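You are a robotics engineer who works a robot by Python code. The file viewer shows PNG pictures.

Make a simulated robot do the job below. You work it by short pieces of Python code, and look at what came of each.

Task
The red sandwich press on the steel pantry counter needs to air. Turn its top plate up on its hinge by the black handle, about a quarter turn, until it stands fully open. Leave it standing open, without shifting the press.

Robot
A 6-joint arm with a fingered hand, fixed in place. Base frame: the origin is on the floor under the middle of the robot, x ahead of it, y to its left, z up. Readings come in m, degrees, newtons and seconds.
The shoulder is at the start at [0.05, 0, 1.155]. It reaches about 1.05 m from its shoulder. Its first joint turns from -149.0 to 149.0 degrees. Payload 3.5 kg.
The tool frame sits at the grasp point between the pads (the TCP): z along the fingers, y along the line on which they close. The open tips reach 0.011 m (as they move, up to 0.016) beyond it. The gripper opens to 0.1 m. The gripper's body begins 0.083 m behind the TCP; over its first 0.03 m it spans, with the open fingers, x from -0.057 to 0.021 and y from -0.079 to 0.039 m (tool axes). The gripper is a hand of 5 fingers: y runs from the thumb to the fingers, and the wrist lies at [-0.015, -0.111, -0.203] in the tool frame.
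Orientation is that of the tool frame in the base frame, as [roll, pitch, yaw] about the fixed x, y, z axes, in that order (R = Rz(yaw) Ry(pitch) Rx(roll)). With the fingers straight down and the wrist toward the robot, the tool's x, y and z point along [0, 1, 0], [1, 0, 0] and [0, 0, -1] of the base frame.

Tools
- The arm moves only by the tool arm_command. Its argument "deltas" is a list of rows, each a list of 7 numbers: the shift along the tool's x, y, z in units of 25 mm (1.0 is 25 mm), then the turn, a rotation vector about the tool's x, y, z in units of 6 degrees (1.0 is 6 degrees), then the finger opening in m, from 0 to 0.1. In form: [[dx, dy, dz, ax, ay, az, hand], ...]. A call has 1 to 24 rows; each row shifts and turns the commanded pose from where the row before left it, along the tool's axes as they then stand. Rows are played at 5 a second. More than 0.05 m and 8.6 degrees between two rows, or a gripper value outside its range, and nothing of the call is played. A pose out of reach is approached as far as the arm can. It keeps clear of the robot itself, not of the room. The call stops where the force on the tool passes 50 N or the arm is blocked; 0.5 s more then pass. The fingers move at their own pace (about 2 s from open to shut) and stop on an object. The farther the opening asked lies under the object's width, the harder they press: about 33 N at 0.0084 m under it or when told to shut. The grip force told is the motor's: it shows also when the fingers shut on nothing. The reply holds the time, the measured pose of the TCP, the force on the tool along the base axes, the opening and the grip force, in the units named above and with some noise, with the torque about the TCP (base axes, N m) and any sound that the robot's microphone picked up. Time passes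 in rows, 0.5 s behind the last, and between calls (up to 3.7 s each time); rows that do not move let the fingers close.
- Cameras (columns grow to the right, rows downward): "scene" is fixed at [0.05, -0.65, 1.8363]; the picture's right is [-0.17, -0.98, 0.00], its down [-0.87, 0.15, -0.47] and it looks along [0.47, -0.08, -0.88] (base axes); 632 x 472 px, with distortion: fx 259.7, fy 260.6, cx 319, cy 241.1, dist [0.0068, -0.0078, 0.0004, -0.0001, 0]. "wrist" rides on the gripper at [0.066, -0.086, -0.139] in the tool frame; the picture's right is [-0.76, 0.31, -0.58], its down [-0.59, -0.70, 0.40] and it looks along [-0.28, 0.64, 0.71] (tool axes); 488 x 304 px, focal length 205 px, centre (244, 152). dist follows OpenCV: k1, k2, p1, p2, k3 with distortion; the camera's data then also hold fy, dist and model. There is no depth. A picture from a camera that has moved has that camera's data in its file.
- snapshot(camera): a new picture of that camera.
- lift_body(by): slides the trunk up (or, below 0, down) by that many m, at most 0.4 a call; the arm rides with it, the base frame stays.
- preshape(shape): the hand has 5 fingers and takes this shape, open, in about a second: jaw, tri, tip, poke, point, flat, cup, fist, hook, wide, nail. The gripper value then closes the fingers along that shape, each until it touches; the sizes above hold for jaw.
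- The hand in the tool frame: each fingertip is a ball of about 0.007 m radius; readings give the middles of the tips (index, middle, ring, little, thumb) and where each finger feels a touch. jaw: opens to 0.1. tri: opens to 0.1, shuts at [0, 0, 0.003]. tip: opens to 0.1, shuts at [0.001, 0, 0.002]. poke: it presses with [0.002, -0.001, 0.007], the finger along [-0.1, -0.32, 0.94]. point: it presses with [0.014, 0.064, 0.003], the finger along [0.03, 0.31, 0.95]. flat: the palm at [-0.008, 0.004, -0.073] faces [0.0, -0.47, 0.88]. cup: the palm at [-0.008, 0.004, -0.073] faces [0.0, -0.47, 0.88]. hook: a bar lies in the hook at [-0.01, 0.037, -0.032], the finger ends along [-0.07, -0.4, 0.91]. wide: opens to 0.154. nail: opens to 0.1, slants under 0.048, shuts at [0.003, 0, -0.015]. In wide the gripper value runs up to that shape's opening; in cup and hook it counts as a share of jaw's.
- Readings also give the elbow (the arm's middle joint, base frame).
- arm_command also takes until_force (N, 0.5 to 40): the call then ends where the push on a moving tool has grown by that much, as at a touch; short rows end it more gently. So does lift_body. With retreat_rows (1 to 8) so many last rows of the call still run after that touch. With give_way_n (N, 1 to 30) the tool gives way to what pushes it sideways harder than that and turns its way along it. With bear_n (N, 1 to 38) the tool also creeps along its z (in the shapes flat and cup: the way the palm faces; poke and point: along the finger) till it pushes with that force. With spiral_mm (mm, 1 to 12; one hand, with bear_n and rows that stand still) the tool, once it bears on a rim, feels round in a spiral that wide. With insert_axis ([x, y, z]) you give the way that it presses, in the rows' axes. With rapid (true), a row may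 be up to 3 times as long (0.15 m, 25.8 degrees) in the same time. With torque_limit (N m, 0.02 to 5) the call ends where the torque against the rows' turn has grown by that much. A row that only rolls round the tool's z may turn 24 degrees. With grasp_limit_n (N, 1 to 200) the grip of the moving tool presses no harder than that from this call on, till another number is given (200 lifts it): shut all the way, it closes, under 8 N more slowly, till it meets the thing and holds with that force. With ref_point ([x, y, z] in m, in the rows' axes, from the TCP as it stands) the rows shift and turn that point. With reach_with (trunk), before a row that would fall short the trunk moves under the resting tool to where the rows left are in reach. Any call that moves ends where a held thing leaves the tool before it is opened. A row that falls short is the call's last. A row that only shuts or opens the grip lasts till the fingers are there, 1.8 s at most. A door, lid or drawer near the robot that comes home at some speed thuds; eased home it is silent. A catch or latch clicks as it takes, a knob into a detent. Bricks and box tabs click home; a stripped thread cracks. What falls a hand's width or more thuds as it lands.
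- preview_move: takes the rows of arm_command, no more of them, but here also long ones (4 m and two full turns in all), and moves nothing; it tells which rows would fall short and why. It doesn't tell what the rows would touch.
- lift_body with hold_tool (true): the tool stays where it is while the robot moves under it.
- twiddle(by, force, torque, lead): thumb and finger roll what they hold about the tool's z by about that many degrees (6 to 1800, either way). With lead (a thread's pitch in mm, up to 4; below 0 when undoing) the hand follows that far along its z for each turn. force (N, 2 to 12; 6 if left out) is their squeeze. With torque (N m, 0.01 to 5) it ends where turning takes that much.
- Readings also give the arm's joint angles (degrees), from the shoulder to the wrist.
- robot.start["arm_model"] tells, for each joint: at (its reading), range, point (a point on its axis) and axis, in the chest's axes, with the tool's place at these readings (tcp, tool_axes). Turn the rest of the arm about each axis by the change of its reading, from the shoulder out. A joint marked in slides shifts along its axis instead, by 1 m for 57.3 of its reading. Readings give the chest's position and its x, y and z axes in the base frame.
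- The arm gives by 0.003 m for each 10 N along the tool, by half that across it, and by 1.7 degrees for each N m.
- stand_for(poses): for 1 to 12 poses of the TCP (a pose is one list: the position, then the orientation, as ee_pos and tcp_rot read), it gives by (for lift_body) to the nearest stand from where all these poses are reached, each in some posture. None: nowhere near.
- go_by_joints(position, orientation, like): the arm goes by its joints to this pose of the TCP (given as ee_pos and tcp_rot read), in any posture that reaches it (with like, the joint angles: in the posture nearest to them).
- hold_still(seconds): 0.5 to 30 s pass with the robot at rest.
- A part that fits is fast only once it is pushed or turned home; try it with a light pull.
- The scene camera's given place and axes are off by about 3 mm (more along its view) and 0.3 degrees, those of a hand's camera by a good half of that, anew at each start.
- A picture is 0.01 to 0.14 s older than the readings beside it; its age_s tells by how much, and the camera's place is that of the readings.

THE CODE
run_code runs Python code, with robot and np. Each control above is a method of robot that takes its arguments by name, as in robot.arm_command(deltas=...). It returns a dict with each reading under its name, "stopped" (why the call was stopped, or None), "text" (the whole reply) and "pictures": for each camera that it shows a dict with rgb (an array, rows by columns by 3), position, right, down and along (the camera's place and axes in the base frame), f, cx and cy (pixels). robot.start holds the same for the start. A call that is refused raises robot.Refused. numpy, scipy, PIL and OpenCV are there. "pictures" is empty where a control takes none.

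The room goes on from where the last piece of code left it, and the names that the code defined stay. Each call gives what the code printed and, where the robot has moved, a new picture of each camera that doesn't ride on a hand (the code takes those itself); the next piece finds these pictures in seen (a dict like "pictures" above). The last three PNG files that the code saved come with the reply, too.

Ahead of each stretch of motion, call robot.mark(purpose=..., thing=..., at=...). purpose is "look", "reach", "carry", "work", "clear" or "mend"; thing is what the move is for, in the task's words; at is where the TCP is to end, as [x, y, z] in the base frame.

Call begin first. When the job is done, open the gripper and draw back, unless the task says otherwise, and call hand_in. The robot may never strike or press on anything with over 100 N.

Request:
begin()

```text
The code runs in /workdir/runs/start0.
time: 0.0
ee_pos: [0.6923, -0.2805, 1.241]
tcp_rot: [-180.0, 0.1, 90.1]
wrist_force: [0.9, -0.9, 0.3]
ft_torque: [-0.02, -0.04, 0.0]
finger_gap: 0.0999
gripper_force: 0.3
shape: jaw
fingertips: [[0.0068, 0.0551, 0.0003], [-0.0109, 0.0572, 0.0037], [-0.0288, 0.057, 0.0004], [-0.0435, 0.0529, -0.0212], [0.0004, -0.0583, 0.0036]]
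joint angles: [29.1, 115.3, 0.0, 11.1, 17.2, -82.3, -26.3]
elbow: [0.5032, -0.251, 1.3991]
trunk travel left (down, up): [-0.65, 0.06]
chest position: [-0.0009, 0.0001, 1.1551]
chest axes: [[1.0, 0.0, 0.0007], [0.0, 1.0, 0.0], [-0.0007, 0.0, 1.0]]
at 0 s; pictures: scene
```

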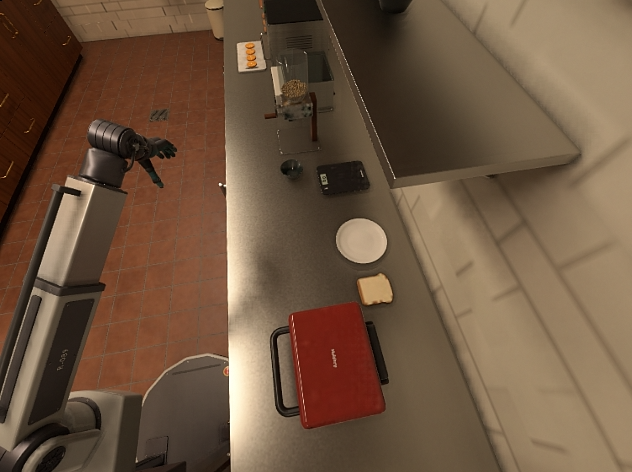

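```python
import numpy as np, cv2
from PIL import Image
print(robot.start.keys())
for k,v in robot.start.items():
    if k not in('pictures','text'): print(k,v)
s=robot.snapshot(camera='scene'); w=robot.snapshot(camera='wrist')
for r in (s,w):
    for n,p in r['pictures'].items():
        print(n,{k:v for k,v in p.items() if k!='rgb'})
S=s['pictures']['scene']; W=w['pictures']['wrist']
Image.fromarray(S['rgb']).resize((1264,944),Image.LANCZOS).save('scene.png')
Image.fromarray(S['rgb'][280:450,250:420]).resize((1020,1020),Image.BICUBIC).save('scene_crop.png')
Image.fromarray(W['rgb']).resize((976,608),Image.LANCZOS).save('wrist.png')
```

```text
dict_keys(['stopped', 'text', 'time', 'ee_pos', 'tcp_rot', 'wrist_force', 'ft_torque', 'finger_gap', 'gripper_force', 'shape', 'fingertips', 'joint angles', 'elbow', 'trunk travel left (down, up)', 'chest position', 'chest axes', 'pictures', 'arm_model'])
stopped None
time 0.0
ee_pos [0.6923, -0.2805, 1.241]
tcp_rot [-180.0, 0.1, 90.1]
wrist_force [0.9, -0.9, 0.3]
ft_torque [-0.02, -0.04, 0.0]
finger_gap 0.0999
gripper_force 0.3
shape jaw
fingertips [[0.0068, 0.0551, 0.0003], [-0.0109, 0.0572, 0.0037], [-0.0288, 0.057, 0.0004], [-0.0435, 0.0529, -0.0212], [0.0004, -0.0583, 0.0036]]
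joint angles [29.1, 115.3, 0.0, 11.1, 17.2, -82.3, -26.3]
elbow [0.5032, -0.251, 1.3991]
trunk travel left (down, up) [-0.65, 0.06]
chest position [-0.0009, 0.0001, 1.1551]
chest axes [[1.0, 0.0, 0.0007], [0.0, 1.0, 0.0], [-0.0007, 0.0, 1.0]]
arm_model {'at': [29.09, 115.33, 0.0, 11.05, 17.17, -82.31, -26.32], 'range': [[-147.0, 147.0], [38.0, 138.0], [0.0, 0.0], [0.0, 19.0], [-164.0, 164.0], [-115.0, 115.0], [-172.0, 172.0]], 'point': [[0.0507, 0.0, -0.1297], [0.0508, 0.0, 0.0003], [0.3352, -0.1582, 0.1541], [0.5035, -0.2518, 0.2451], [0.5035, -0.2518, 0.2451], [0.5825, -0.2957, 0.2878], [0.6216, -0.2957, 0.2359]], 'axis': [[-0.0007, 0.0, -1.0], [-0.4862, -0.8739, 0.0003], [0.0, 0.0, 0.0], [0.7901, -0.4395, 0.4273], [0.7901, -0.4395, 0.4273], [-0.3544, -0.8963, -0.2666], [0.6014, -0.0001, -0.799]], 'slides': [False, False, False, True, False, False, False], 'tcp': [0.6936, -0.2807, 0.0848], 'tool_axes': [[0.0001, 1.0, -0.0001], [1.0, -0.0001, -0.0006], [-0.0006, -0.0001, -1.0]]}
scene {'position': array([ 0.05  , -0.65  ,  1.8363]), 'right': array([-0.1744, -0.9847,  0.    ]), 'down': array([-0.8669,  0.1535, -0.4742]), 'along': array([ 0.4669, -0.0827, -0.8804]), 'f': 259.7, 'cx': 319.0, 'cy': 241.1, 'fy': 260.6, 'dist': array([ 0.0068, -0.0078,  0.0004, -0.0001,  0.    ]), 'model': 'radial', 'age_s': 0.105}
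wrist {'position': array([ 0.6057, -0.2148,  1.3803]), 'right': array([ 0.3051, -0.7576,  0.577 ]), 'down': array([-0.705 , -0.587 , -0.3979]), 'along': array([ 0.6403, -0.2855, -0.7132]), 'f': 205.4, 'cx': 244.0, 'cy': 152.0, 'age_s': 0.09}
at 0 s; pictures: scene.png, scene_crop.png, wrist.png
```

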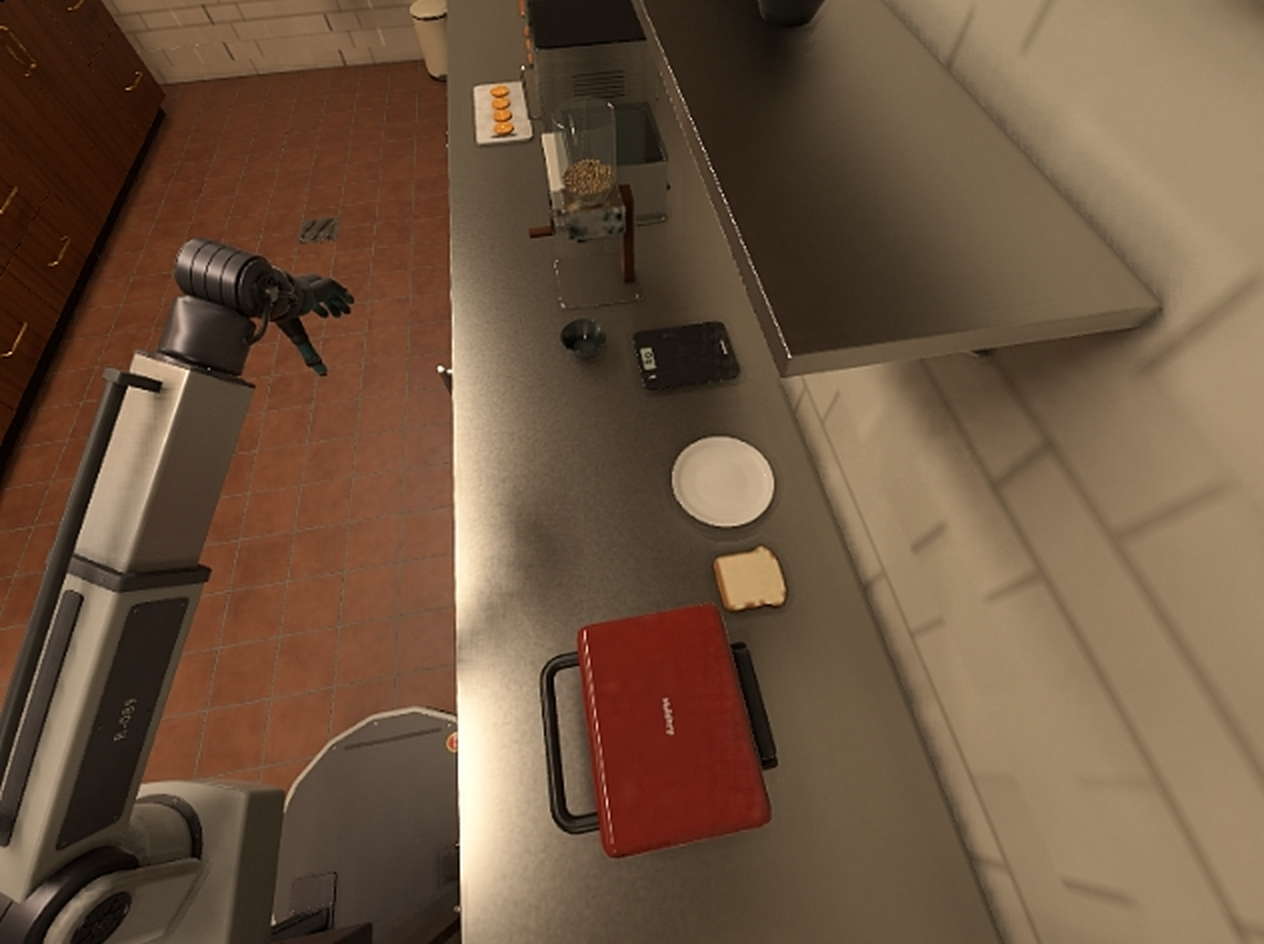

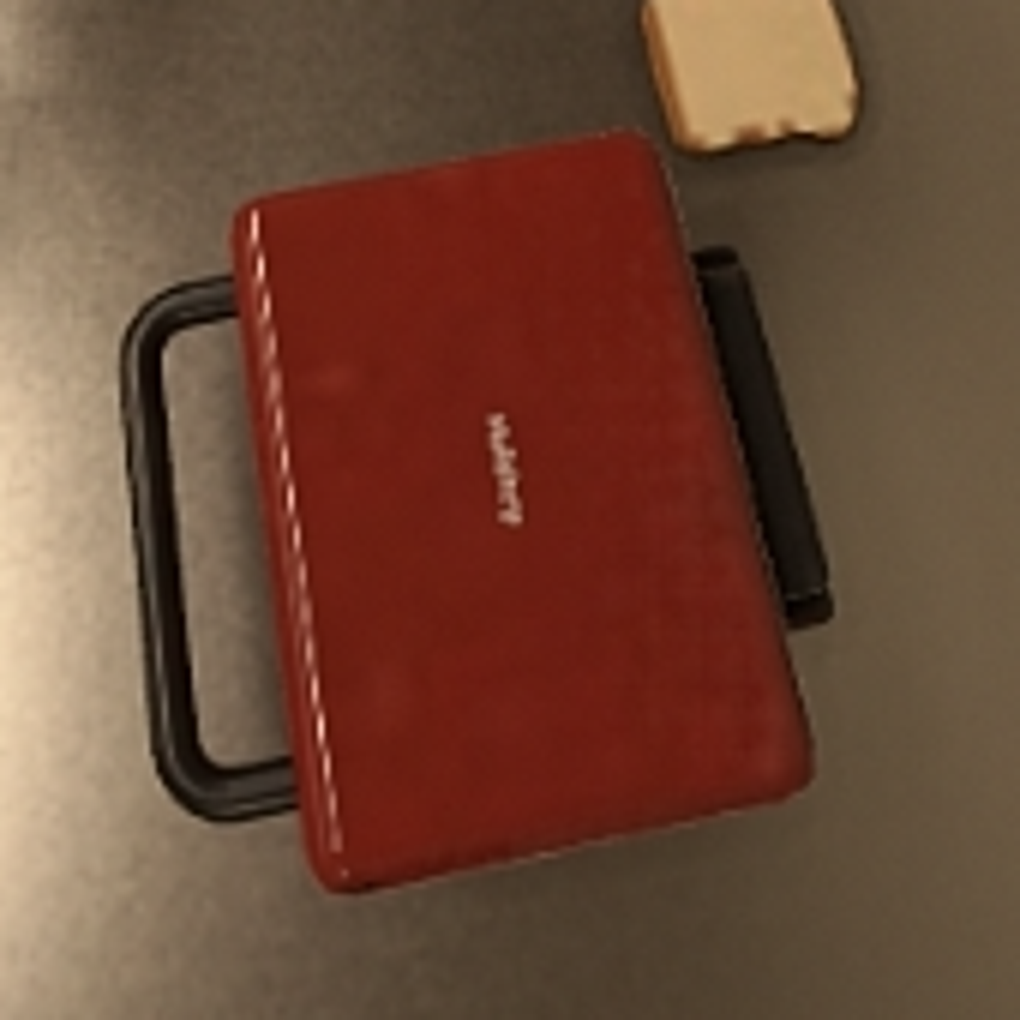

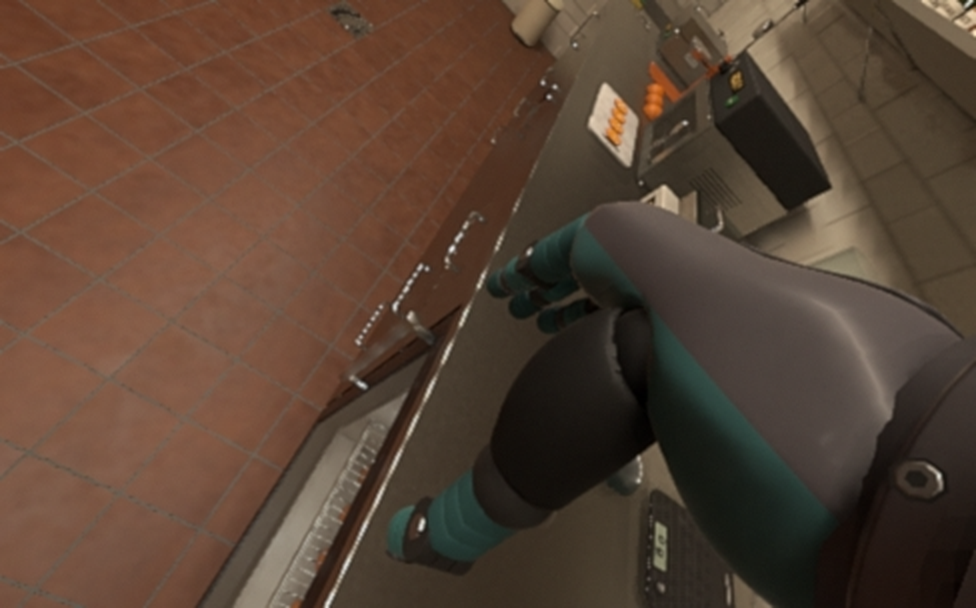

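```python
def ray(P,u,v):
    fx=P['f']; fy=P.get('fy',fx)
    K=np.array([[fx,0,P['cx']],[0,fy,P['cy']],[0,0,1]])
    d=P.get('dist',np.zeros(5))
    x,y=cv2.undistortPoints(np.array([[[u,v]]],float),K,np.array(d,float))[0,0]
    r=P['along']+x*P['right']+y*P['down']
    return np.array(P['position']),r/np.linalg.norm(r)
def atz(P,u,v,z):
    o,r=ray(P,u,v); return o+r*(z-o[2])/r[2]
def tri(*obs):
    A=np.zeros((3,3));b=np.zeros(3);L=[]
    for P,u,v in obs:
        o,r=ray(P,u,v);M=np.eye(3)-np.outer(r,r);A+=M;b+=M@o;L.append((o,M))
    X=np.linalg.solve(A,b)
    return X,[np.linalg.norm(M@(X-o)) for o,M in L]
def proj(P,X):
    X=np.atleast_2d(X)-P['position']
    c=np.stack([X@P['right'],X@P['down'],X@P['along']],1)
    fx=P['f']; fy=P.get('fy',fx)
    K=np.array([[fx,0,P['cx']],[0,fy,P['cy']],[0,0,1]])
    return cv2.projectPoints(c,np.zeros(3),np.zeros(3),K,np.array(P.get('dist',np.zeros(5)),float))[0][:,0]
np.set_printoptions(precision=4,suppress=True)
print('display',tri((S,324,179.5),(W,329.5,273)))
print('tray',tri((S,238,72),(W,294,62)),tri((S,266,69.5),(W,315,83)))
for z in (0.85,0.9,0.95):
    print(z,'edge',[atz(S,u,v,z) for u,v in((224,50),(227,200),(230,460))],[atz(W,u,v,z) for u,v in((165,300),(232,155),(265,90))])
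Image.fromarray(S['rgb'][20:220,200:400]).resize((1000,1000),Image.BICUBIC).save('a.png')
Image.fromarray(W['rgb'][0:304,220:420]).resize((800,1216),Image.BICUBIC).save('b.png')
```

```text
display (array([ 0.8288, -0.8105,  0.9373]), [np.float64(0.002580436665374687), np.float64(0.0025804366653745963)])
tray (array([ 1.7577, -0.4539,  0.9326]), [np.float64(0.0006774187583031059), np.float64(0.0006774187583033219)]) (array([ 1.7493, -0.6228,  0.9371]), [np.float64(0.0008857743189921998), np.float64(0.0008857743189920895)])
0.85 edge [array([ 2.2092, -0.3451,  0.85  ]), array([ 0.8645, -0.3542,  0.85  ]), array([-0.1047, -0.3544,  0.85  ])] [array([ 0.6122, -0.3958,  0.85  ]), array([ 1.037 , -0.3908,  0.85  ]), array([ 1.4837, -0.3992,  0.85  ])]
0.9 edge [array([ 2.0998, -0.3605,  0.9   ]), array([ 0.8232, -0.3692,  0.9   ]), array([-0.0969, -0.3694,  0.9   ])] [array([ 0.6116, -0.3788,  0.9   ]), array([ 0.9963, -0.3742,  0.9   ]), array([ 1.4009, -0.3819,  0.9   ])]
0.95 edge [array([ 1.9903, -0.376 ,  0.95  ]), array([ 0.7819, -0.3842,  0.95  ]), array([-0.0891, -0.3844,  0.95  ])] [array([ 0.611 , -0.3617,  0.95  ]), array([ 0.9557, -0.3576,  0.95  ]), array([ 1.3181, -0.3645,  0.95  ])]
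at 0 s; pictures: a.png, b.png
```

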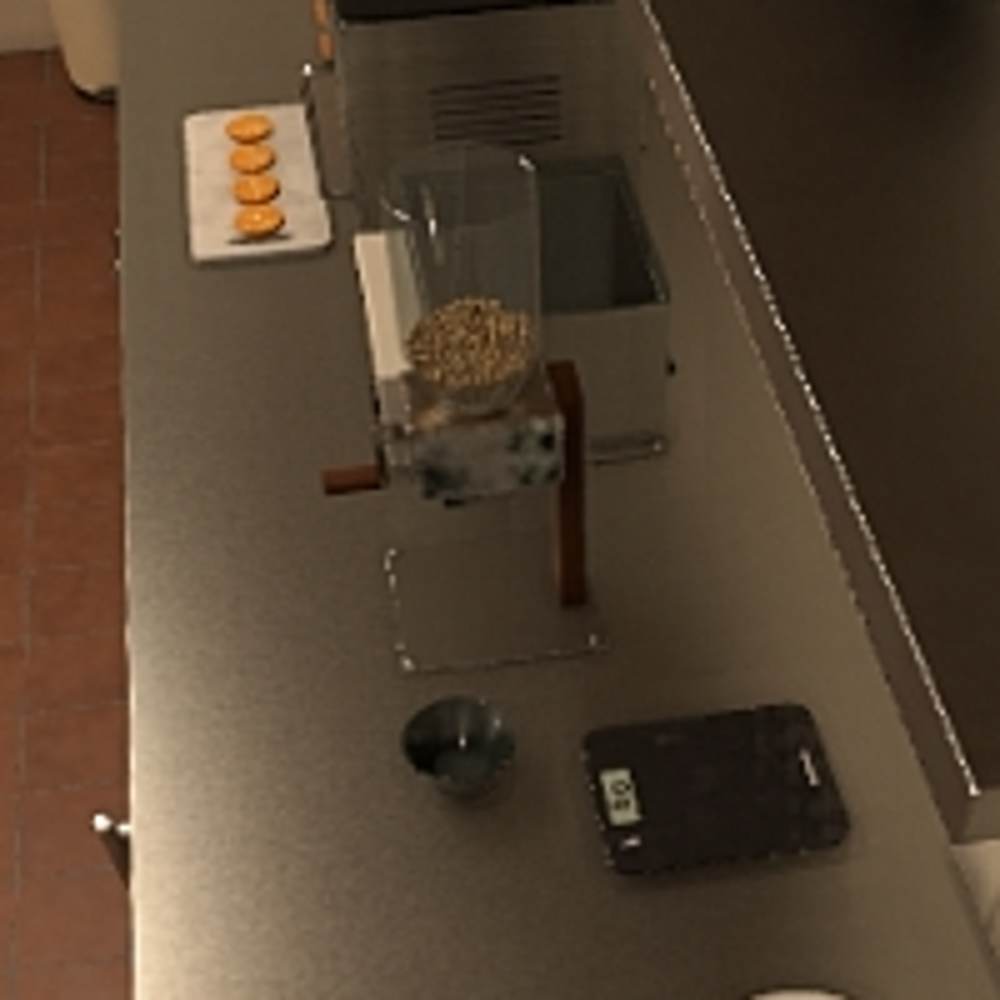

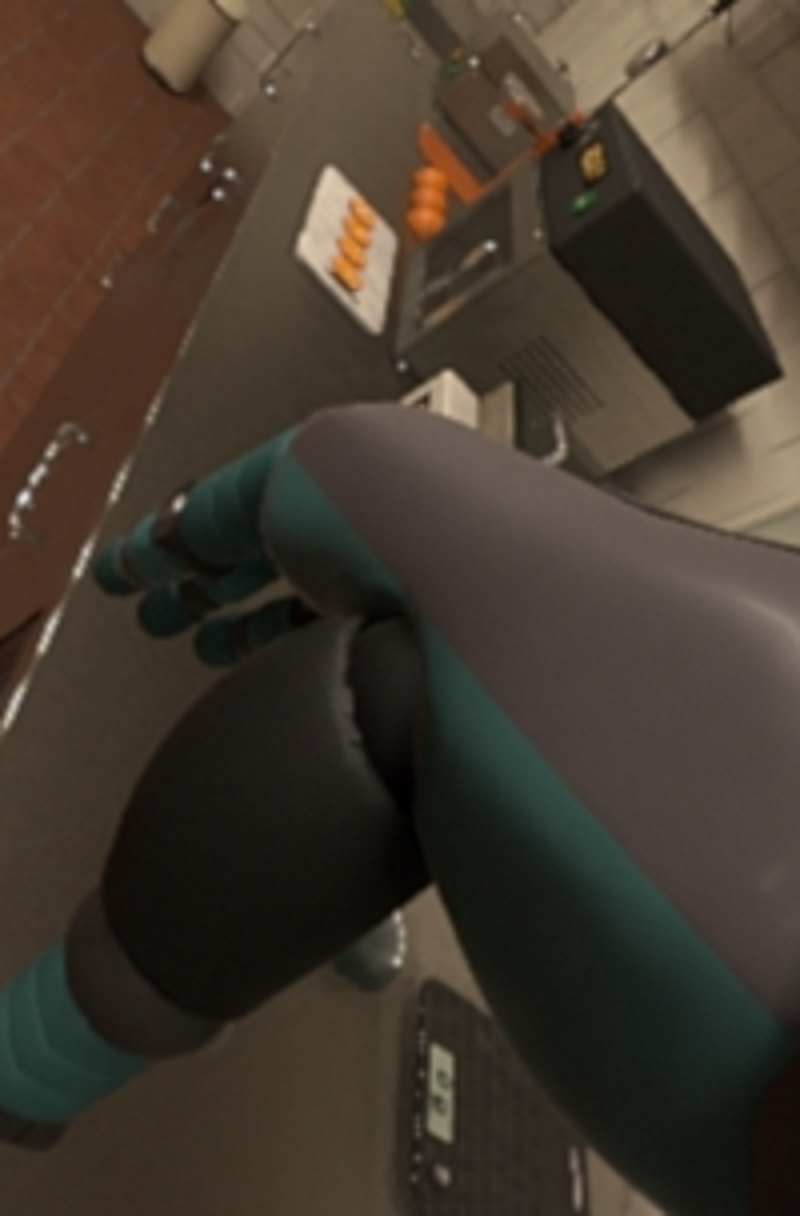

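```python
def c(x,y): return (250+(x+.5)/6-.5,280+(y+.5)/6-.5)
pts={'bar_a':c(143,380),'bar_b':c(177,730),'leg_a':c(232,298),'leg_b':c(295,785),'hinge_a':c(715,255),'hinge_b':c(808,615),'lidFa':c(232,200),'lidFb':c(320,897),'lidBa':c(655,122),'lidBb':c(822,787),'logo':c(505,470)}
for z in (0.98,1.0,1.02,1.04):
    print(z)
    for k,(u,v) in pts.items(): print('  ',k,atz(S,u,v,z))
print('shelf',[atz(S,392,181,z) for z in (1.3,1.4,1.5)],[atz(S,581,154,z) for z in (1.3,1.4,1.5)])
print('wall',atz(S,500,470,0.915),atz(S,392,200,0.915))
```

```text
0.98
   bar_a [ 0.178  -0.5296  0.98  ]
   bar_b [ 0.0223 -0.5312  0.98  ]
   leg_a [ 0.2102 -0.5795  0.98  ]
   leg_b [-0.0088 -0.5827  0.98  ]
   hinge_a [ 0.187  -0.8363  0.98  ]
   hinge_b [ 0.0162 -0.836   0.98  ]
   lidFa [ 0.2608 -0.5856  0.98  ]
   lidFb [-0.0525 -0.5879  0.98  ]
   lidBa [ 0.2622 -0.8223  0.98  ]
   lidBb [-0.052  -0.8221  0.98  ]
   logo [ 0.1041 -0.7048  0.98  ]
1.0
   bar_a [ 0.175  -0.5324  1.    ]
   bar_b [ 0.0229 -0.534   1.    ]
   leg_a [ 0.2064 -0.5812  1.    ]
   leg_b [-0.0074 -0.5842  1.    ]
   hinge_a [ 0.1838 -0.8319  1.    ]
   hinge_b [ 0.017  -0.8316  1.    ]
   lidFa [ 0.2559 -0.5871  1.    ]
   lidFb [-0.0501 -0.5894  1.    ]
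   lidBa [ 0.2573 -0.8183  1.    ]
   lidBb [-0.0496 -0.818   1.    ]
   logo [ 0.1028 -0.7035  1.    ]
1.02
   bar_a [ 0.172  -0.5352  1.02  ]
   bar_b [ 0.0236 -0.5368  1.02  ]
   leg_a [ 0.2027 -0.5828  1.02  ]
   leg_b [-0.006  -0.5858  1.02  ]
   hinge_a [ 0.1806 -0.8276  1.02  ]
   hinge_b [ 0.0178 -0.8273  1.02  ]
   lidFa [ 0.2509 -0.5886  1.02  ]
   lidFb [-0.0477 -0.5908  1.02  ]
   lidBa [ 0.2523 -0.8143  1.02  ]
   lidBb [-0.0472 -0.814   1.02  ]
   logo [ 0.1016 -0.7022  1.02  ]
1.04
   bar_a [ 0.1691 -0.5381  1.04  ]
   bar_b [ 0.0242 -0.5396  1.04  ]
   leg_a [ 0.1989 -0.5845  1.04  ]
   leg_b [-0.0046 -0.5874  1.04  ]
   hinge_a [ 0.1774 -0.8232  1.04  ]
   hinge_b [ 0.0186 -0.823   1.04  ]
   lidFa [ 0.246  -0.5901  1.04  ]
   lidFb [-0.0453 -0.5923  1.04  ]
   lidBa [ 0.2474 -0.8103  1.04  ]
   lidBb [-0.0448 -0.81    1.04  ]
   logo [ 0.1003 -0.7009  1.04  ]
shelf [array([ 0.4797, -0.9246,  1.3   ]), array([ 0.3996, -0.8734,  1.4   ]), array([ 0.3194, -0.8222,  1.5   ])] [array([ 0.4823, -1.4907,  1.3   ]), array([ 0.4017, -1.3339,  1.4   ]), array([ 0.3211, -1.1772,  1.5   ])]
wall [-0.2471 -1.1015  0.915 ] [ 0.6842 -1.0887  0.915 ]
at 0 s; pictures: none, as the robot has not moved
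```

```python
from scipy.spatial.transform import Rotation as Rot, Slerp
from scipy.optimize import least_squares
AM=robot.start['arm_model']
def fk(q):
    p=np.array(AM['tcp']);R=np.array(AM['tool_axes']).T
    for i in range(6,-1,-1):
        a=np.array(AM['axis'][i]);d=q[i]-AM['at'][i]
        if np.linalg.norm(a)<.5: continue
        if AM['slides'][i]: p=p+a*d/57.3
        else:
            Q=Rot.from_rotvec(a*np.radians(d)).as_matrix();o=np.array(AM['point'][i]);p=o+Q@(p-o);R=Q@R
    return p,R
def ik(p,R,cz,q0):
    def f(x):
        q=np.r_[x[:2],0,x[2:]];pp,RR=fk(q)
        return np.r_[(pp+[-.0009,0,cz]-p)*10,Rot.from_matrix(RR@R.T).as_rotvec()]
    x=least_squares(f,np.r_[q0[:2],q0[3:]]).x
    return np.r_[x[:2],0,x[2:]]
def Ra(a): return Rot.from_euler('x',90+a,degrees=True).as_matrix()   # a = how far the fingers point down from level, toward the wall
def pose(r): return np.array(r['ee_pos']),Rot.from_euler('xyz',r['tcp_rot'],degrees=True).as_matrix()
def rows_for(p,R,path):
    rows=[]
    for P,Q,g in path:
        rows.append([*(R.T@(P-p)/0.025),*(Rot.from_matrix(R.T@Q).as_rotvec(degrees=True)/6),g]);p,R=P,Q
    return [[float(x) for x in r] for r in rows]
print(Ra(90))
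q=np.array(AM['at'])
for cz in (1.0,):
  for th,a in ((0,95),(20,85),(40,78),(60,72),(80,66),(90,62),(100,58),(110,50)):
    bar=np.array([0.12,-0.83+0.297*np.cos(np.radians(th+2)),0.99+0.297*np.sin(np.radians(th+2))])
    R=Ra(a);p=bar+R[:,2]*0.018
    q=ik(p,R,cz,q);print(cz,th,a,p,q.round(1))
p0,R0=pose(robot.start)
p1=np.array([0.115,-0.525,1.24]);R1=Ra(92)
N=22
def ease(n,k=0.25):
    t=(np.arange(n)+.5)/n; v=np.minimum(1,np.minimum(t,1-t)/k); return np.cumsum(v)/v.sum()
sl=Slerp([0,1],Rot.from_matrix([R0,R1]))
sh=np.array([0.05,0])
def pol(p): d=p[:2]-sh; return np.array([np.hypot(*d),np.arctan2(d[1],d[0]),p[2]])
a0,a1=pol(p0),pol(p1)
path=[]
for s_ in ease(N,0.2):
    s_=min(s_,1);a=a0+(a1-a0)*s_
    path.append((np.array([sh[0]+a[0]*np.cos(a[1]),a[0]*np.sin(a[1]),a[2]]),sl(s_).as_matrix(),0.1-0.055*s_))
rows=rows_for(p0,R0,path)
print(np.abs(np.array(rows)).max(0), max(np.linalg.norm(r[:3]) for r in rows))
q=np.array(AM['at'])
for P,Q,g in path[::3]: q=ik(P,Q,1.155,q);print(P,q.round(1))
print(robot.preview_move(deltas=rows)['text'])
```

```text
[[ 1.  0.  0.]
 [ 0. -1. -0.]
 [ 0.  0. -1.]]
1.0 0 95 [ 0.12   -0.5316  0.9824] [ 82.9 113.7   0.    0.1  -3.8 -81.9   6.6]
1.0 20 85 [ 0.12   -0.5562  1.0833] [ 82.7 122.6   0.    1.8  -4.9 -80.8   6.3]
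1.0 40 78 [ 0.12   -0.613   1.1711] [ 83.2 126.7   0.    5.7  -5.2 -77.9   5.6]
1.0 60 72 [ 0.12   -0.6961  1.2351] [ 84.1 126.6   0.   10.3  -5.1 -71.8   5. ]
1.0 80 66 [ 0.12   -0.796   1.2677] [ 84.9 123.6   0.   14.7  -5.  -62.7   4.8]
1.0 90 62 [ 0.12   -0.8488  1.2709] [ 85.2 121.2   0.   16.5  -5.2 -56.3   4.9]
1.0 100 58 [ 0.12   -0.9013  1.2652] [ 85.5 118.3   0.   18.2  -5.5 -49.5   5.2]
1.0 110 50 [ 0.12   -0.9528  1.2516] [ 85.7 114.4   0.   19.   -6.8 -37.6   6.4]
[1.3472 0.9629 0.009  0.0156 0.0156 0.8514 0.0996] 1.6402787133339531
[ 0.6894 -0.2843  1.241 ] [ 29.5 115.5   0.   11.   17.1 -82.4 -26.2]
[ 0.6434 -0.3386  1.2409] [ 34.9 116.2   0.   10.   15.3 -82.5 -23.1]
[ 0.5524 -0.4186  1.2407] [ 44.4 117.6   0.    8.3  12.  -82.9 -17.5]
[ 0.4524 -0.4778  1.2406] [ 53.7 119.    0.    6.7   8.5 -83.8 -12. ]
[ 0.3478 -0.5157  1.2404] [ 63.  120.6   0.    5.2   4.9 -85.1  -6.5]
[ 0.2428 -0.5324  1.2402] [ 72.  122.3   0.    3.7   1.1 -86.9  -1.1]
[ 0.1482 -0.53    1.2401] [ 80.3 123.9   0.    2.4  -2.5 -88.9   3.8]
[ 0.115 -0.525  1.24 ] [ 83.2 124.5   0.    2.   -3.8 -89.7   5.6]
every row is in reach
fingertips at the last pose, as now bent (base frame): [[0.121, -0.579, 1.237], [0.104, -0.581, 1.232], [0.087, -0.581, 1.236], [0.072, -0.578, 1.258], [0.115, -0.466, 1.237]]
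at 0 s; pictures: scene
```

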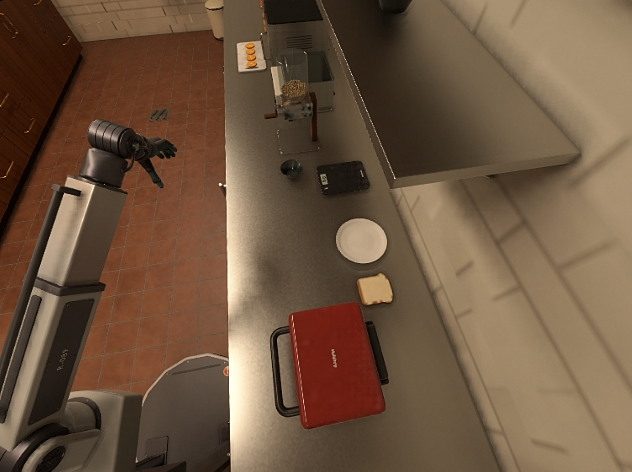

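```python
def avg(cam,n=6):
    ps=[robot.snapshot(camera=cam)['pictures'][cam] for _ in range(n)]
    P=dict(ps[-1]);P['rgb']=np.mean([p['rgb'].astype(float) for p in ps],0).round().astype(np.uint8);return P
S0=avg('scene')
robot.mark(purpose='reach',thing='black handle of the sandwich press',at=[float(x) for x in p1])
r=robot.arm_command(deltas=rows);print(r['text'])
cmd=(p1.copy(),R1.copy())
W1=avg('wrist',4)
def up(P,name,k=3,box=None,gam=1.0):
    im=P['rgb'] if box is None else P['rgb'][box[1]:box[3],box[0]:box[2]]
    im=(255*(im/255.)**gam).astype(np.uint8)
    Image.fromarray(im).resize((im.shape[1]*k,im.shape[0]*k),Image.BICUBIC).save(name)
up(W1,'w1.png',3,gam=0.7)
```

```text
time: 5.7
ee_pos: [0.1144, -0.5241, 1.2384]
tcp_rot: [-178.1, 0.0, -0.1]
wrist_force: [0.4, -0.9, -0.6]
ft_torque: [0.03, -0.03, -0.04]
finger_gap: 0.0457
gripper_force: 0.0
shape: jaw
fingertips: [[0.0062, 0.0303, 0.0042], [-0.0109, 0.0298, 0.003], [-0.0272, 0.0314, 0.0003], [-0.0419, 0.032, -0.0122], [-0.0005, -0.0297, 0.0037]]
joint angles: [82.9, 124.4, 0.0, 1.9, -4.2, -89.6, 5.9]
elbow: [0.0925, -0.3404, 1.3879]
joints allow a turn about the tool's z of: [70.0, -60.0]
trunk travel left (down, up): [-0.65, 0.06]
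chest position: [-0.0024, 0.0004, 1.1555]
chest axes: [[1.0, 0.0, 0.0018], [0.0, 1.0, 0.0003], [-0.0018, -0.0003, 1.0]]
at 6 s; pictures: scene, w1.png
```

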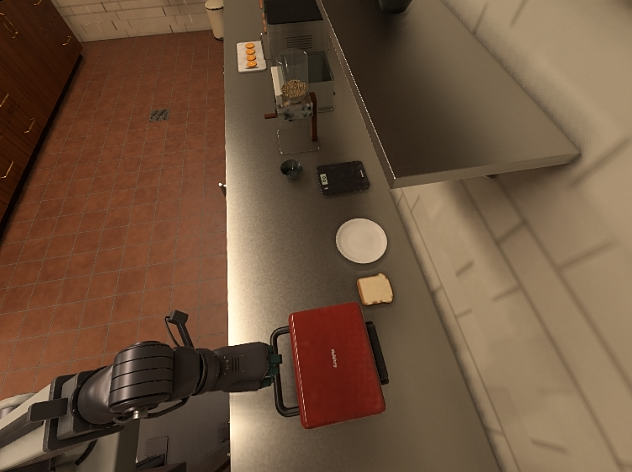

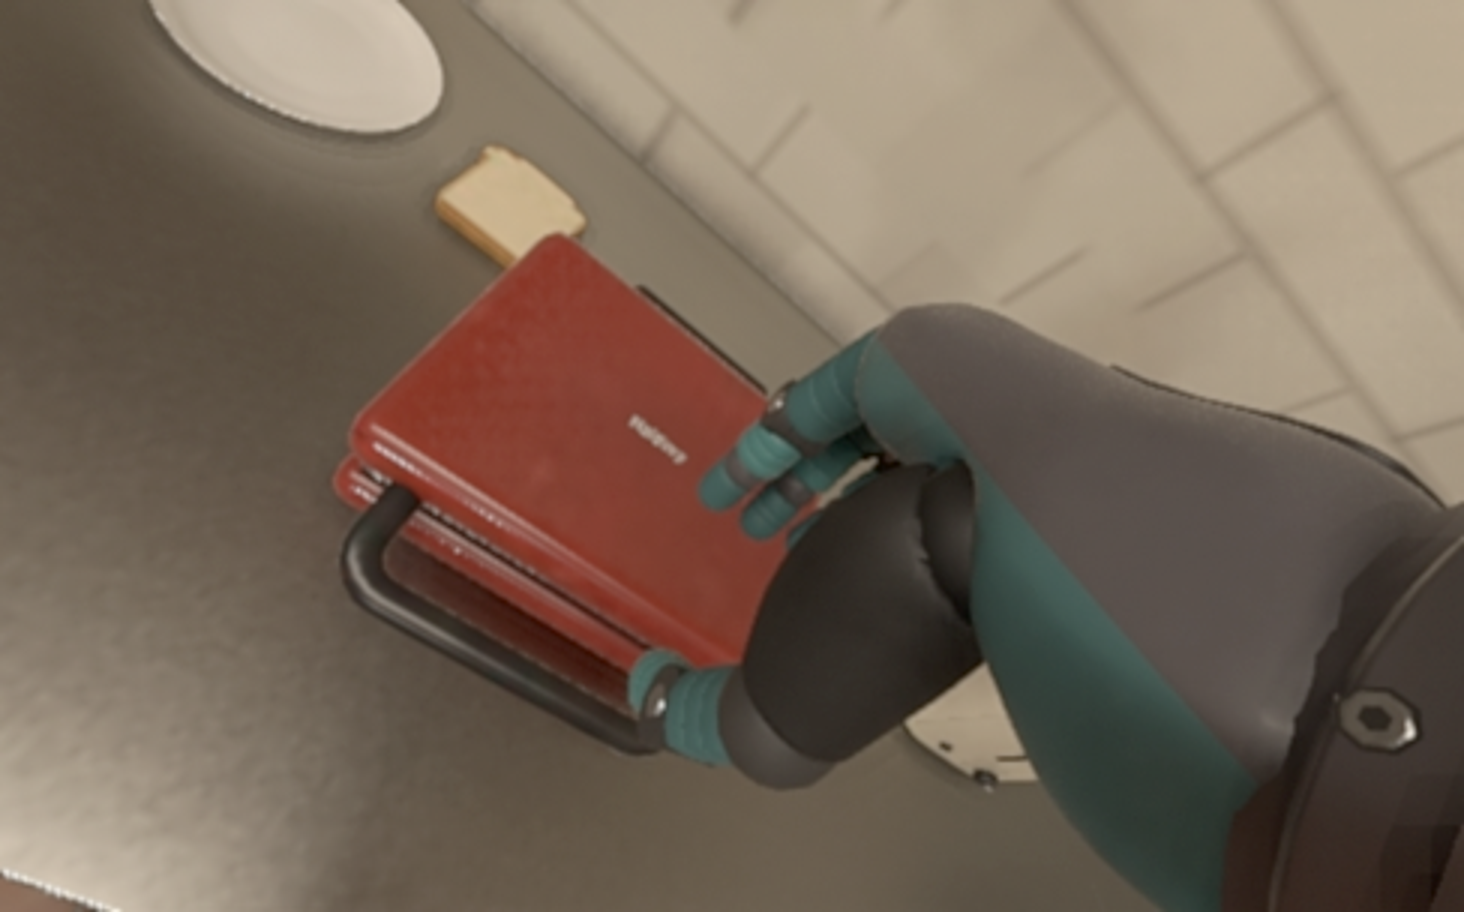

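```python
def w(x,y,k=3): return ((x+.5)/k-.5,(y+.5)/k-.5)
print('logo',tri((S0,*c(505,470)),(W1,*w(657,440))))
print('logo a',tri((S0,*c(495,415)),(W1,*w(630,420))))
print('bend',tri((S0,*c(160,315)),(W1,*w(362,570))))
print('leg root',tri((S0,*c(232,298)),(W1,*w(402,497))))
print('hinge corner',tri((S0,*c(733,250)),(W1,*w(641,286))))
print('bread',tri((S0,357.5,281),(W1,*w(438,198))))
for z in (0.99,1.0,1.01,1.02):
    print(z,[atz(W1,*w(*p),z) for p in((420,617),(500,663),(590,716))],[atz(S0,*c(*p),z) for p in((143,400),(158,560),(175,720))])
up(S0,'s0.png',8,(260,295,400,435),0.6)
up(W1,'w1c.png',8,(100,70,270,260),0.6)
```

```text
logo (array([ 0.1018, -0.7018,  1.0345]), [np.float64(0.001240592684827906), np.float64(0.0012405926848280172)])
logo a (array([ 0.1257, -0.7017,  1.0346]), [np.float64(0.0008688538292016067), np.float64(0.0008688538292015988)])
bend (array([ 0.2034, -0.5421,  0.9923]), [np.float64(0.0027112815930742202), np.float64(0.0027112815930743044)])
leg root (array([ 0.2072, -0.582 ,  1.0052]), [np.float64(0.0017440867775564345), np.float64(0.0017440867775563762)])
hinge corner (array([ 0.1784, -0.8378,  1.0131]), [np.float64(0.004137611506379406), np.float64(0.004137611506379393)])
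bread (array([ 0.3464, -0.8446,  0.9321]), [np.float64(0.0035599882316295337), np.float64(0.0035599882316293473)])
0.99 [array([ 0.161 , -0.5354,  0.99  ]), array([ 0.1085, -0.5351,  0.99  ]), array([ 0.0435, -0.5341,  0.99  ])] [array([ 0.1671, -0.5302,  0.99  ]), array([ 0.0939, -0.5307,  0.99  ]), array([ 0.0267, -0.5321,  0.99  ])]
1.0 [array([ 0.1615, -0.533 ,  1.    ]), array([ 0.1103, -0.5328,  1.    ]), array([ 0.047 , -0.5318,  1.    ])] [array([ 0.1657, -0.5316,  1.    ]), array([ 0.0934, -0.5321,  1.    ]), array([ 0.027 , -0.5335,  1.    ])]
1.01 [array([ 0.1619, -0.5307,  1.01  ]), array([ 0.1122, -0.5304,  1.01  ]), array([ 0.0505, -0.5295,  1.01  ])] [array([ 0.1643, -0.533 ,  1.01  ]), array([ 0.0929, -0.5335,  1.01  ]), array([ 0.0273, -0.5349,  1.01  ])]
1.02 [array([ 0.1624, -0.5283,  1.02  ]), array([ 0.114 , -0.5281,  1.02  ]), array([ 0.054 , -0.5272,  1.02  ])] [array([ 0.1629, -0.5344,  1.02  ]), array([ 0.0924, -0.5349,  1.02  ]), array([ 0.0275, -0.5363,  1.02  ])]
at 6 s; pictures: s0.png, w1c.png
```

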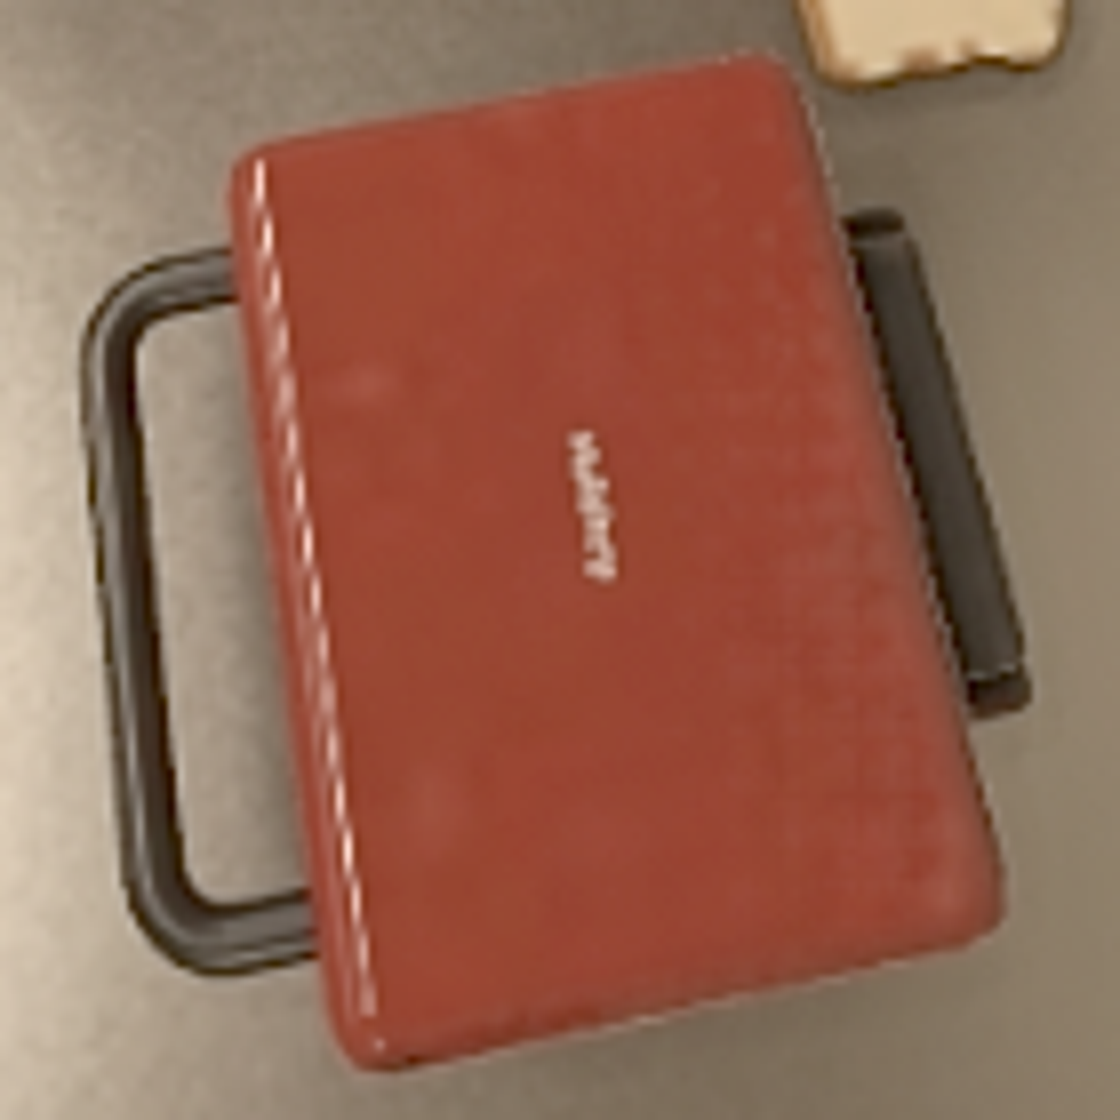

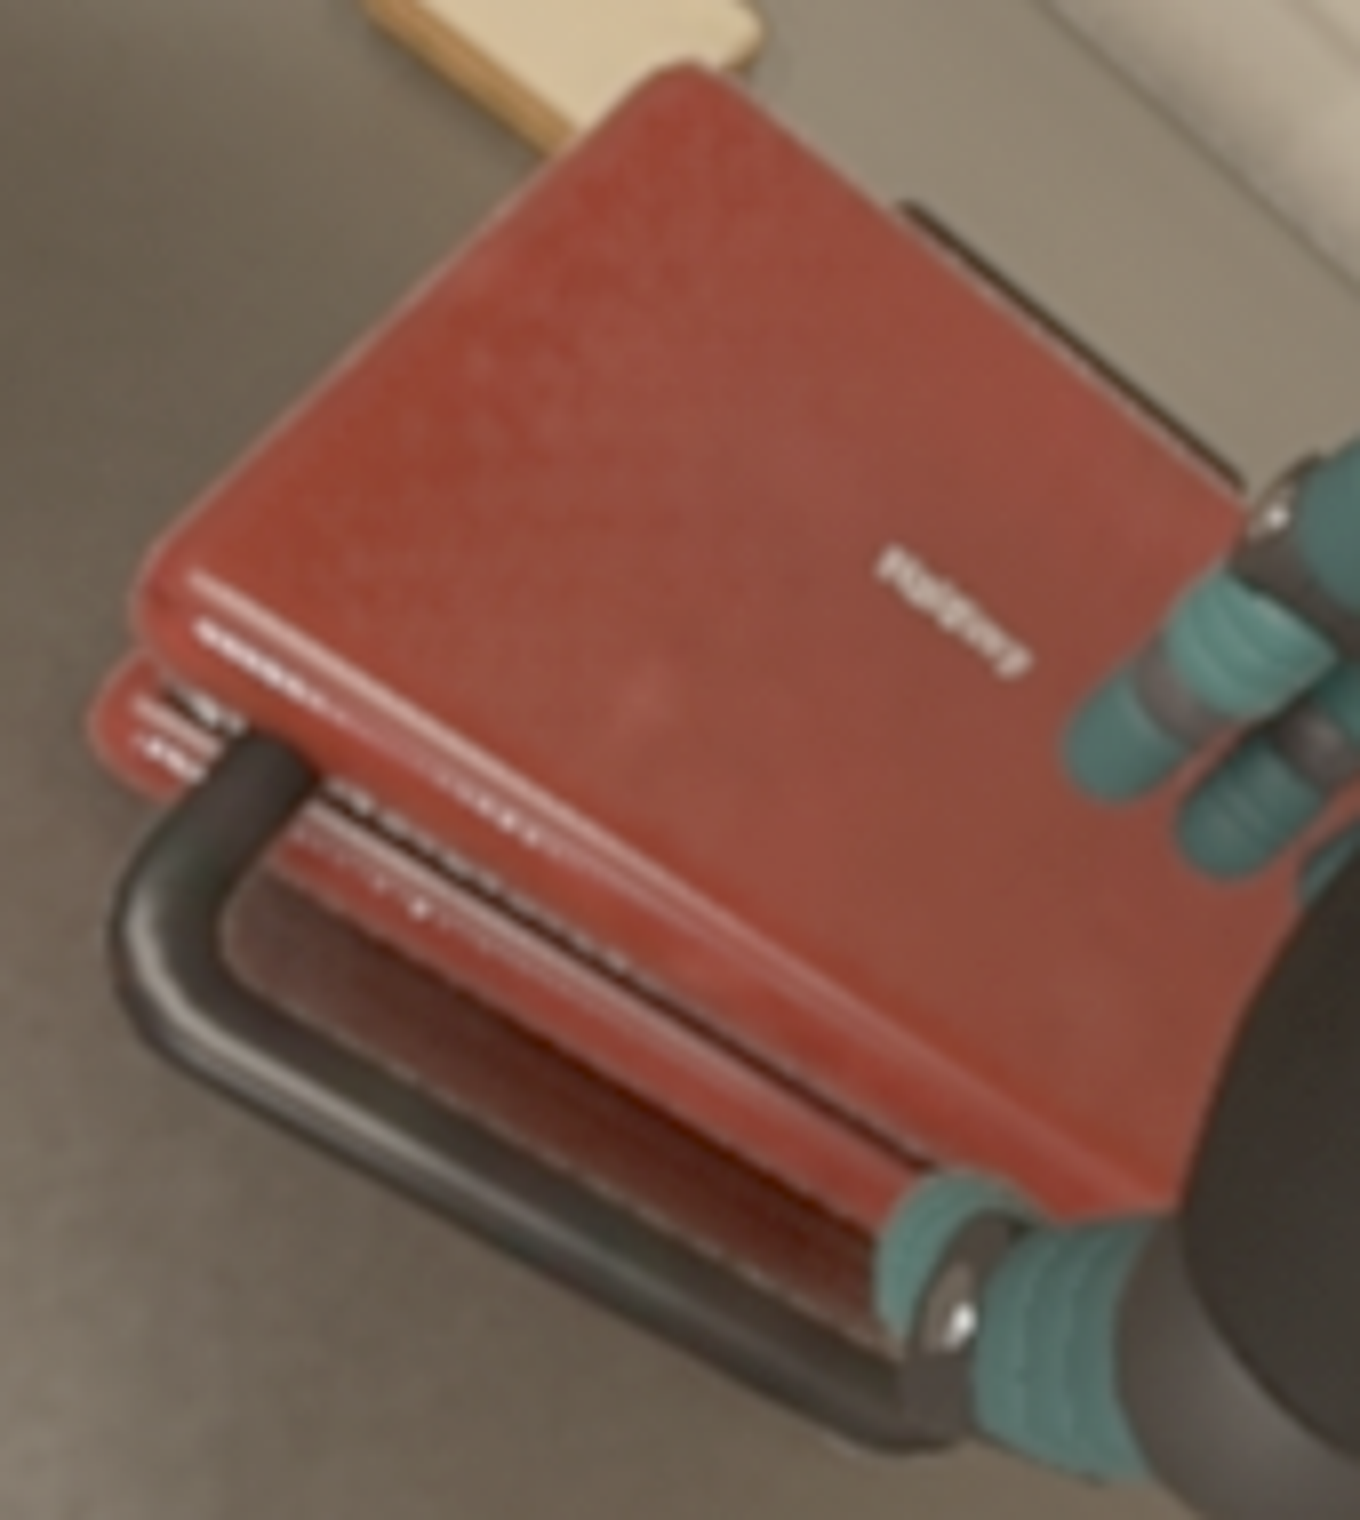

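```python
def s8(x,y): return (260+(x+.5)/8-.5,295+(y+.5)/8-.5)
def w8(x,y): return (100+(x+.5)/8-.5,70+(y+.5)/8-.5)
def line2(P,uv):
    o,r=ray(P,*uv);d=r[1:]/np.linalg.norm(r[1:]);return o[1:],d
def yat(P,uv,z): return atz(P,*uv,z)
print(W1['position'])
for z in (0.97,0.99,1.01):
    print(z,'barrel S',[yat(S0,s8(*p),z) for p in((912,238),(968,450),(1027,660))])
    print(z,'barrel S ends',[yat(S0,s8(*p),z) for p in((875,210),(880,238),(1000,675),(1003,712))])
    print(z,'barrel W',[yat(W1,w8(*p),z) for p in((912,201),(1080,340),(1245,487))],yat(W1,w8(895,207),z))
for z in (1.0,):
    print('bar S out',[yat(S0,s8(*p),z) for p in((82,400),(100,620),(121,850))],'in',[yat(S0,s8(*p),z) for p in((139,400),(159,620),(181,850))])
    print('bar W out',[yat(W1,w8(*p),z) for p in((250,1110),(500,1255),(800,1415))],'in',[yat(W1,w8(*p),z) for p in((330,1030),(580,1180),(840,1335))])
    print('lid front S',[yat(S0,s8(*p),1.02) for p in((228,200),(275,600),(325,1000))],'back',[yat(S0,s8(*p),1.025) for p in((810,110),(900,480),(1000,860))])
    print('lid back W',[yat(W1,w8(*p),1.028) for p in((780,112),(1000,300),(1230,505))])
```

```text
[ 0.1797 -0.4439  1.3804]
0.97 barrel S [array([ 0.1792, -0.8519,  0.97  ]), array([ 0.0992, -0.8516,  0.97  ]), array([ 0.0264, -0.8527,  0.97  ])]
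0.97 barrel S ends [array([ 0.1924, -0.8401,  0.97  ]), array([ 0.1814, -0.8392,  0.97  ]), array([ 0.0235, -0.8414,  0.97  ]), array([ 0.0118, -0.839 ,  0.97  ])]
0.97 barrel W [array([ 0.1739, -0.8837,  0.97  ]), array([ 0.098 , -0.8841,  0.97  ]), array([ 0.0158, -0.8801,  0.97  ])] [ 0.1772 -0.8759  0.97  ]
0.99 barrel S [array([ 0.1762, -0.8472,  0.99  ]), array([ 0.098, -0.847,  0.99 ]), array([ 0.027, -0.848,  0.99 ])]
0.99 barrel S ends [array([ 0.1891, -0.8357,  0.99  ]), array([ 0.1784, -0.8348,  0.99  ]), array([ 0.0241, -0.837 ,  0.99  ]), array([ 0.0127, -0.8347,  0.99  ])]
0.99 barrel W [array([ 0.1742, -0.8622,  0.99  ]), array([ 0.102 , -0.8626,  0.99  ]), array([ 0.0238, -0.8588,  0.99  ])] [ 0.1773 -0.8548  0.99  ]
1.01 barrel S [array([ 0.1732, -0.8426,  1.01  ]), array([ 0.0969, -0.8423,  1.01  ]), array([ 0.0275, -0.8433,  1.01  ])]
1.01 barrel S ends [array([ 0.1858, -0.8313,  1.01  ]), array([ 0.1753, -0.8304,  1.01  ]), array([ 0.0247, -0.8326,  1.01  ]), array([ 0.0136, -0.8303,  1.01  ])]
1.01 barrel W [array([ 0.1744, -0.8408,  1.01  ]), array([ 0.1059, -0.8412,  1.01  ]), array([ 0.0318, -0.8376,  1.01  ])] [ 0.1774 -0.8338  1.01  ]
bar S out [array([ 0.1723, -0.5213,  1.    ]), array([ 0.0975, -0.5214,  1.    ]), array([ 0.0261, -0.5222,  1.    ])] in [array([ 0.1686, -0.5424,  1.    ]), array([ 0.0938, -0.5423,  1.    ]), array([ 0.0225, -0.5425,  1.    ])]
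bar W out [array([ 0.1699, -0.5226,  1.    ]), array([ 0.1115, -0.5216,  1.    ]), array([ 0.0348, -0.5227,  1.    ])] in [array([ 0.1667, -0.5434,  1.    ]), array([ 0.105 , -0.5425,  1.    ]), array([ 0.034 , -0.5416,  1.    ])]
lid front S [array([ 0.2311, -0.5856,  1.02  ]), array([ 0.0919, -0.5857,  1.02  ]), array([-0.0265, -0.5868,  1.02  ])] back [array([ 0.2243, -0.8131,  1.025 ]), array([ 0.0907, -0.812 ,  1.025 ]), array([-0.027 , -0.8135,  1.025 ])]
lid back W [array([ 0.2189, -0.8147,  1.028 ]), array([ 0.1368, -0.8128,  1.028 ]), array([ 0.0412, -0.8076,  1.028 ])]
at 6 s; pictures: none, as the robot has not moved
```

```python
pm,Rm=pose(r)
def tool_on_x(P,uv,x0,pm=pm,Rm=Rm):
    o,d=ray(P,*uv);o=Rm.T@(o-pm);d=Rm.T@d
    return o+d*(x0-o[0])/d[0]
for n,uv,x0 in (('tip',(718,490),.0062),('dip',(748,463),.0065),('pip',(790,415),.007),('mid prox',(850,375),.008),('mcp',(915,365),.009),('th tip',(660,680),0),('th ip',(680,715),0),('th mcp',(770,720),0)):
    print(n,tool_on_x(W1,w(*uv),x0))
for t in r['fingertips']: print(proj(W1,pm+Rm@np.array(t))*3+1)
up(seen['scene'],'s1.png',7,(170,300,320,430),0.6)
up(W1,'w1d.png',7,(190,80,350,280),0.6)
```

```text
tip [0.0062 0.0324 0.0091]
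dip [ 0.0065  0.0363 -0.0056]
pip [ 0.007   0.0471 -0.0221]
mid prox [ 0.008   0.044  -0.0492]
mcp [ 0.009   0.0264 -0.0745]
th tip [ 0.     -0.0296  0.0086]
th ip [ 0.     -0.0407 -0.0092]
th mcp [ 0.     -0.0451 -0.0441]
[[724.5131 489.3827]]
[[766.9138 519.8918]]
[[810.5166 541.4289]]
[[870.4486 553.5876]]
[[670.9043 678.7419]]
at 6 s; pictures: s1.png, w1d.png
```

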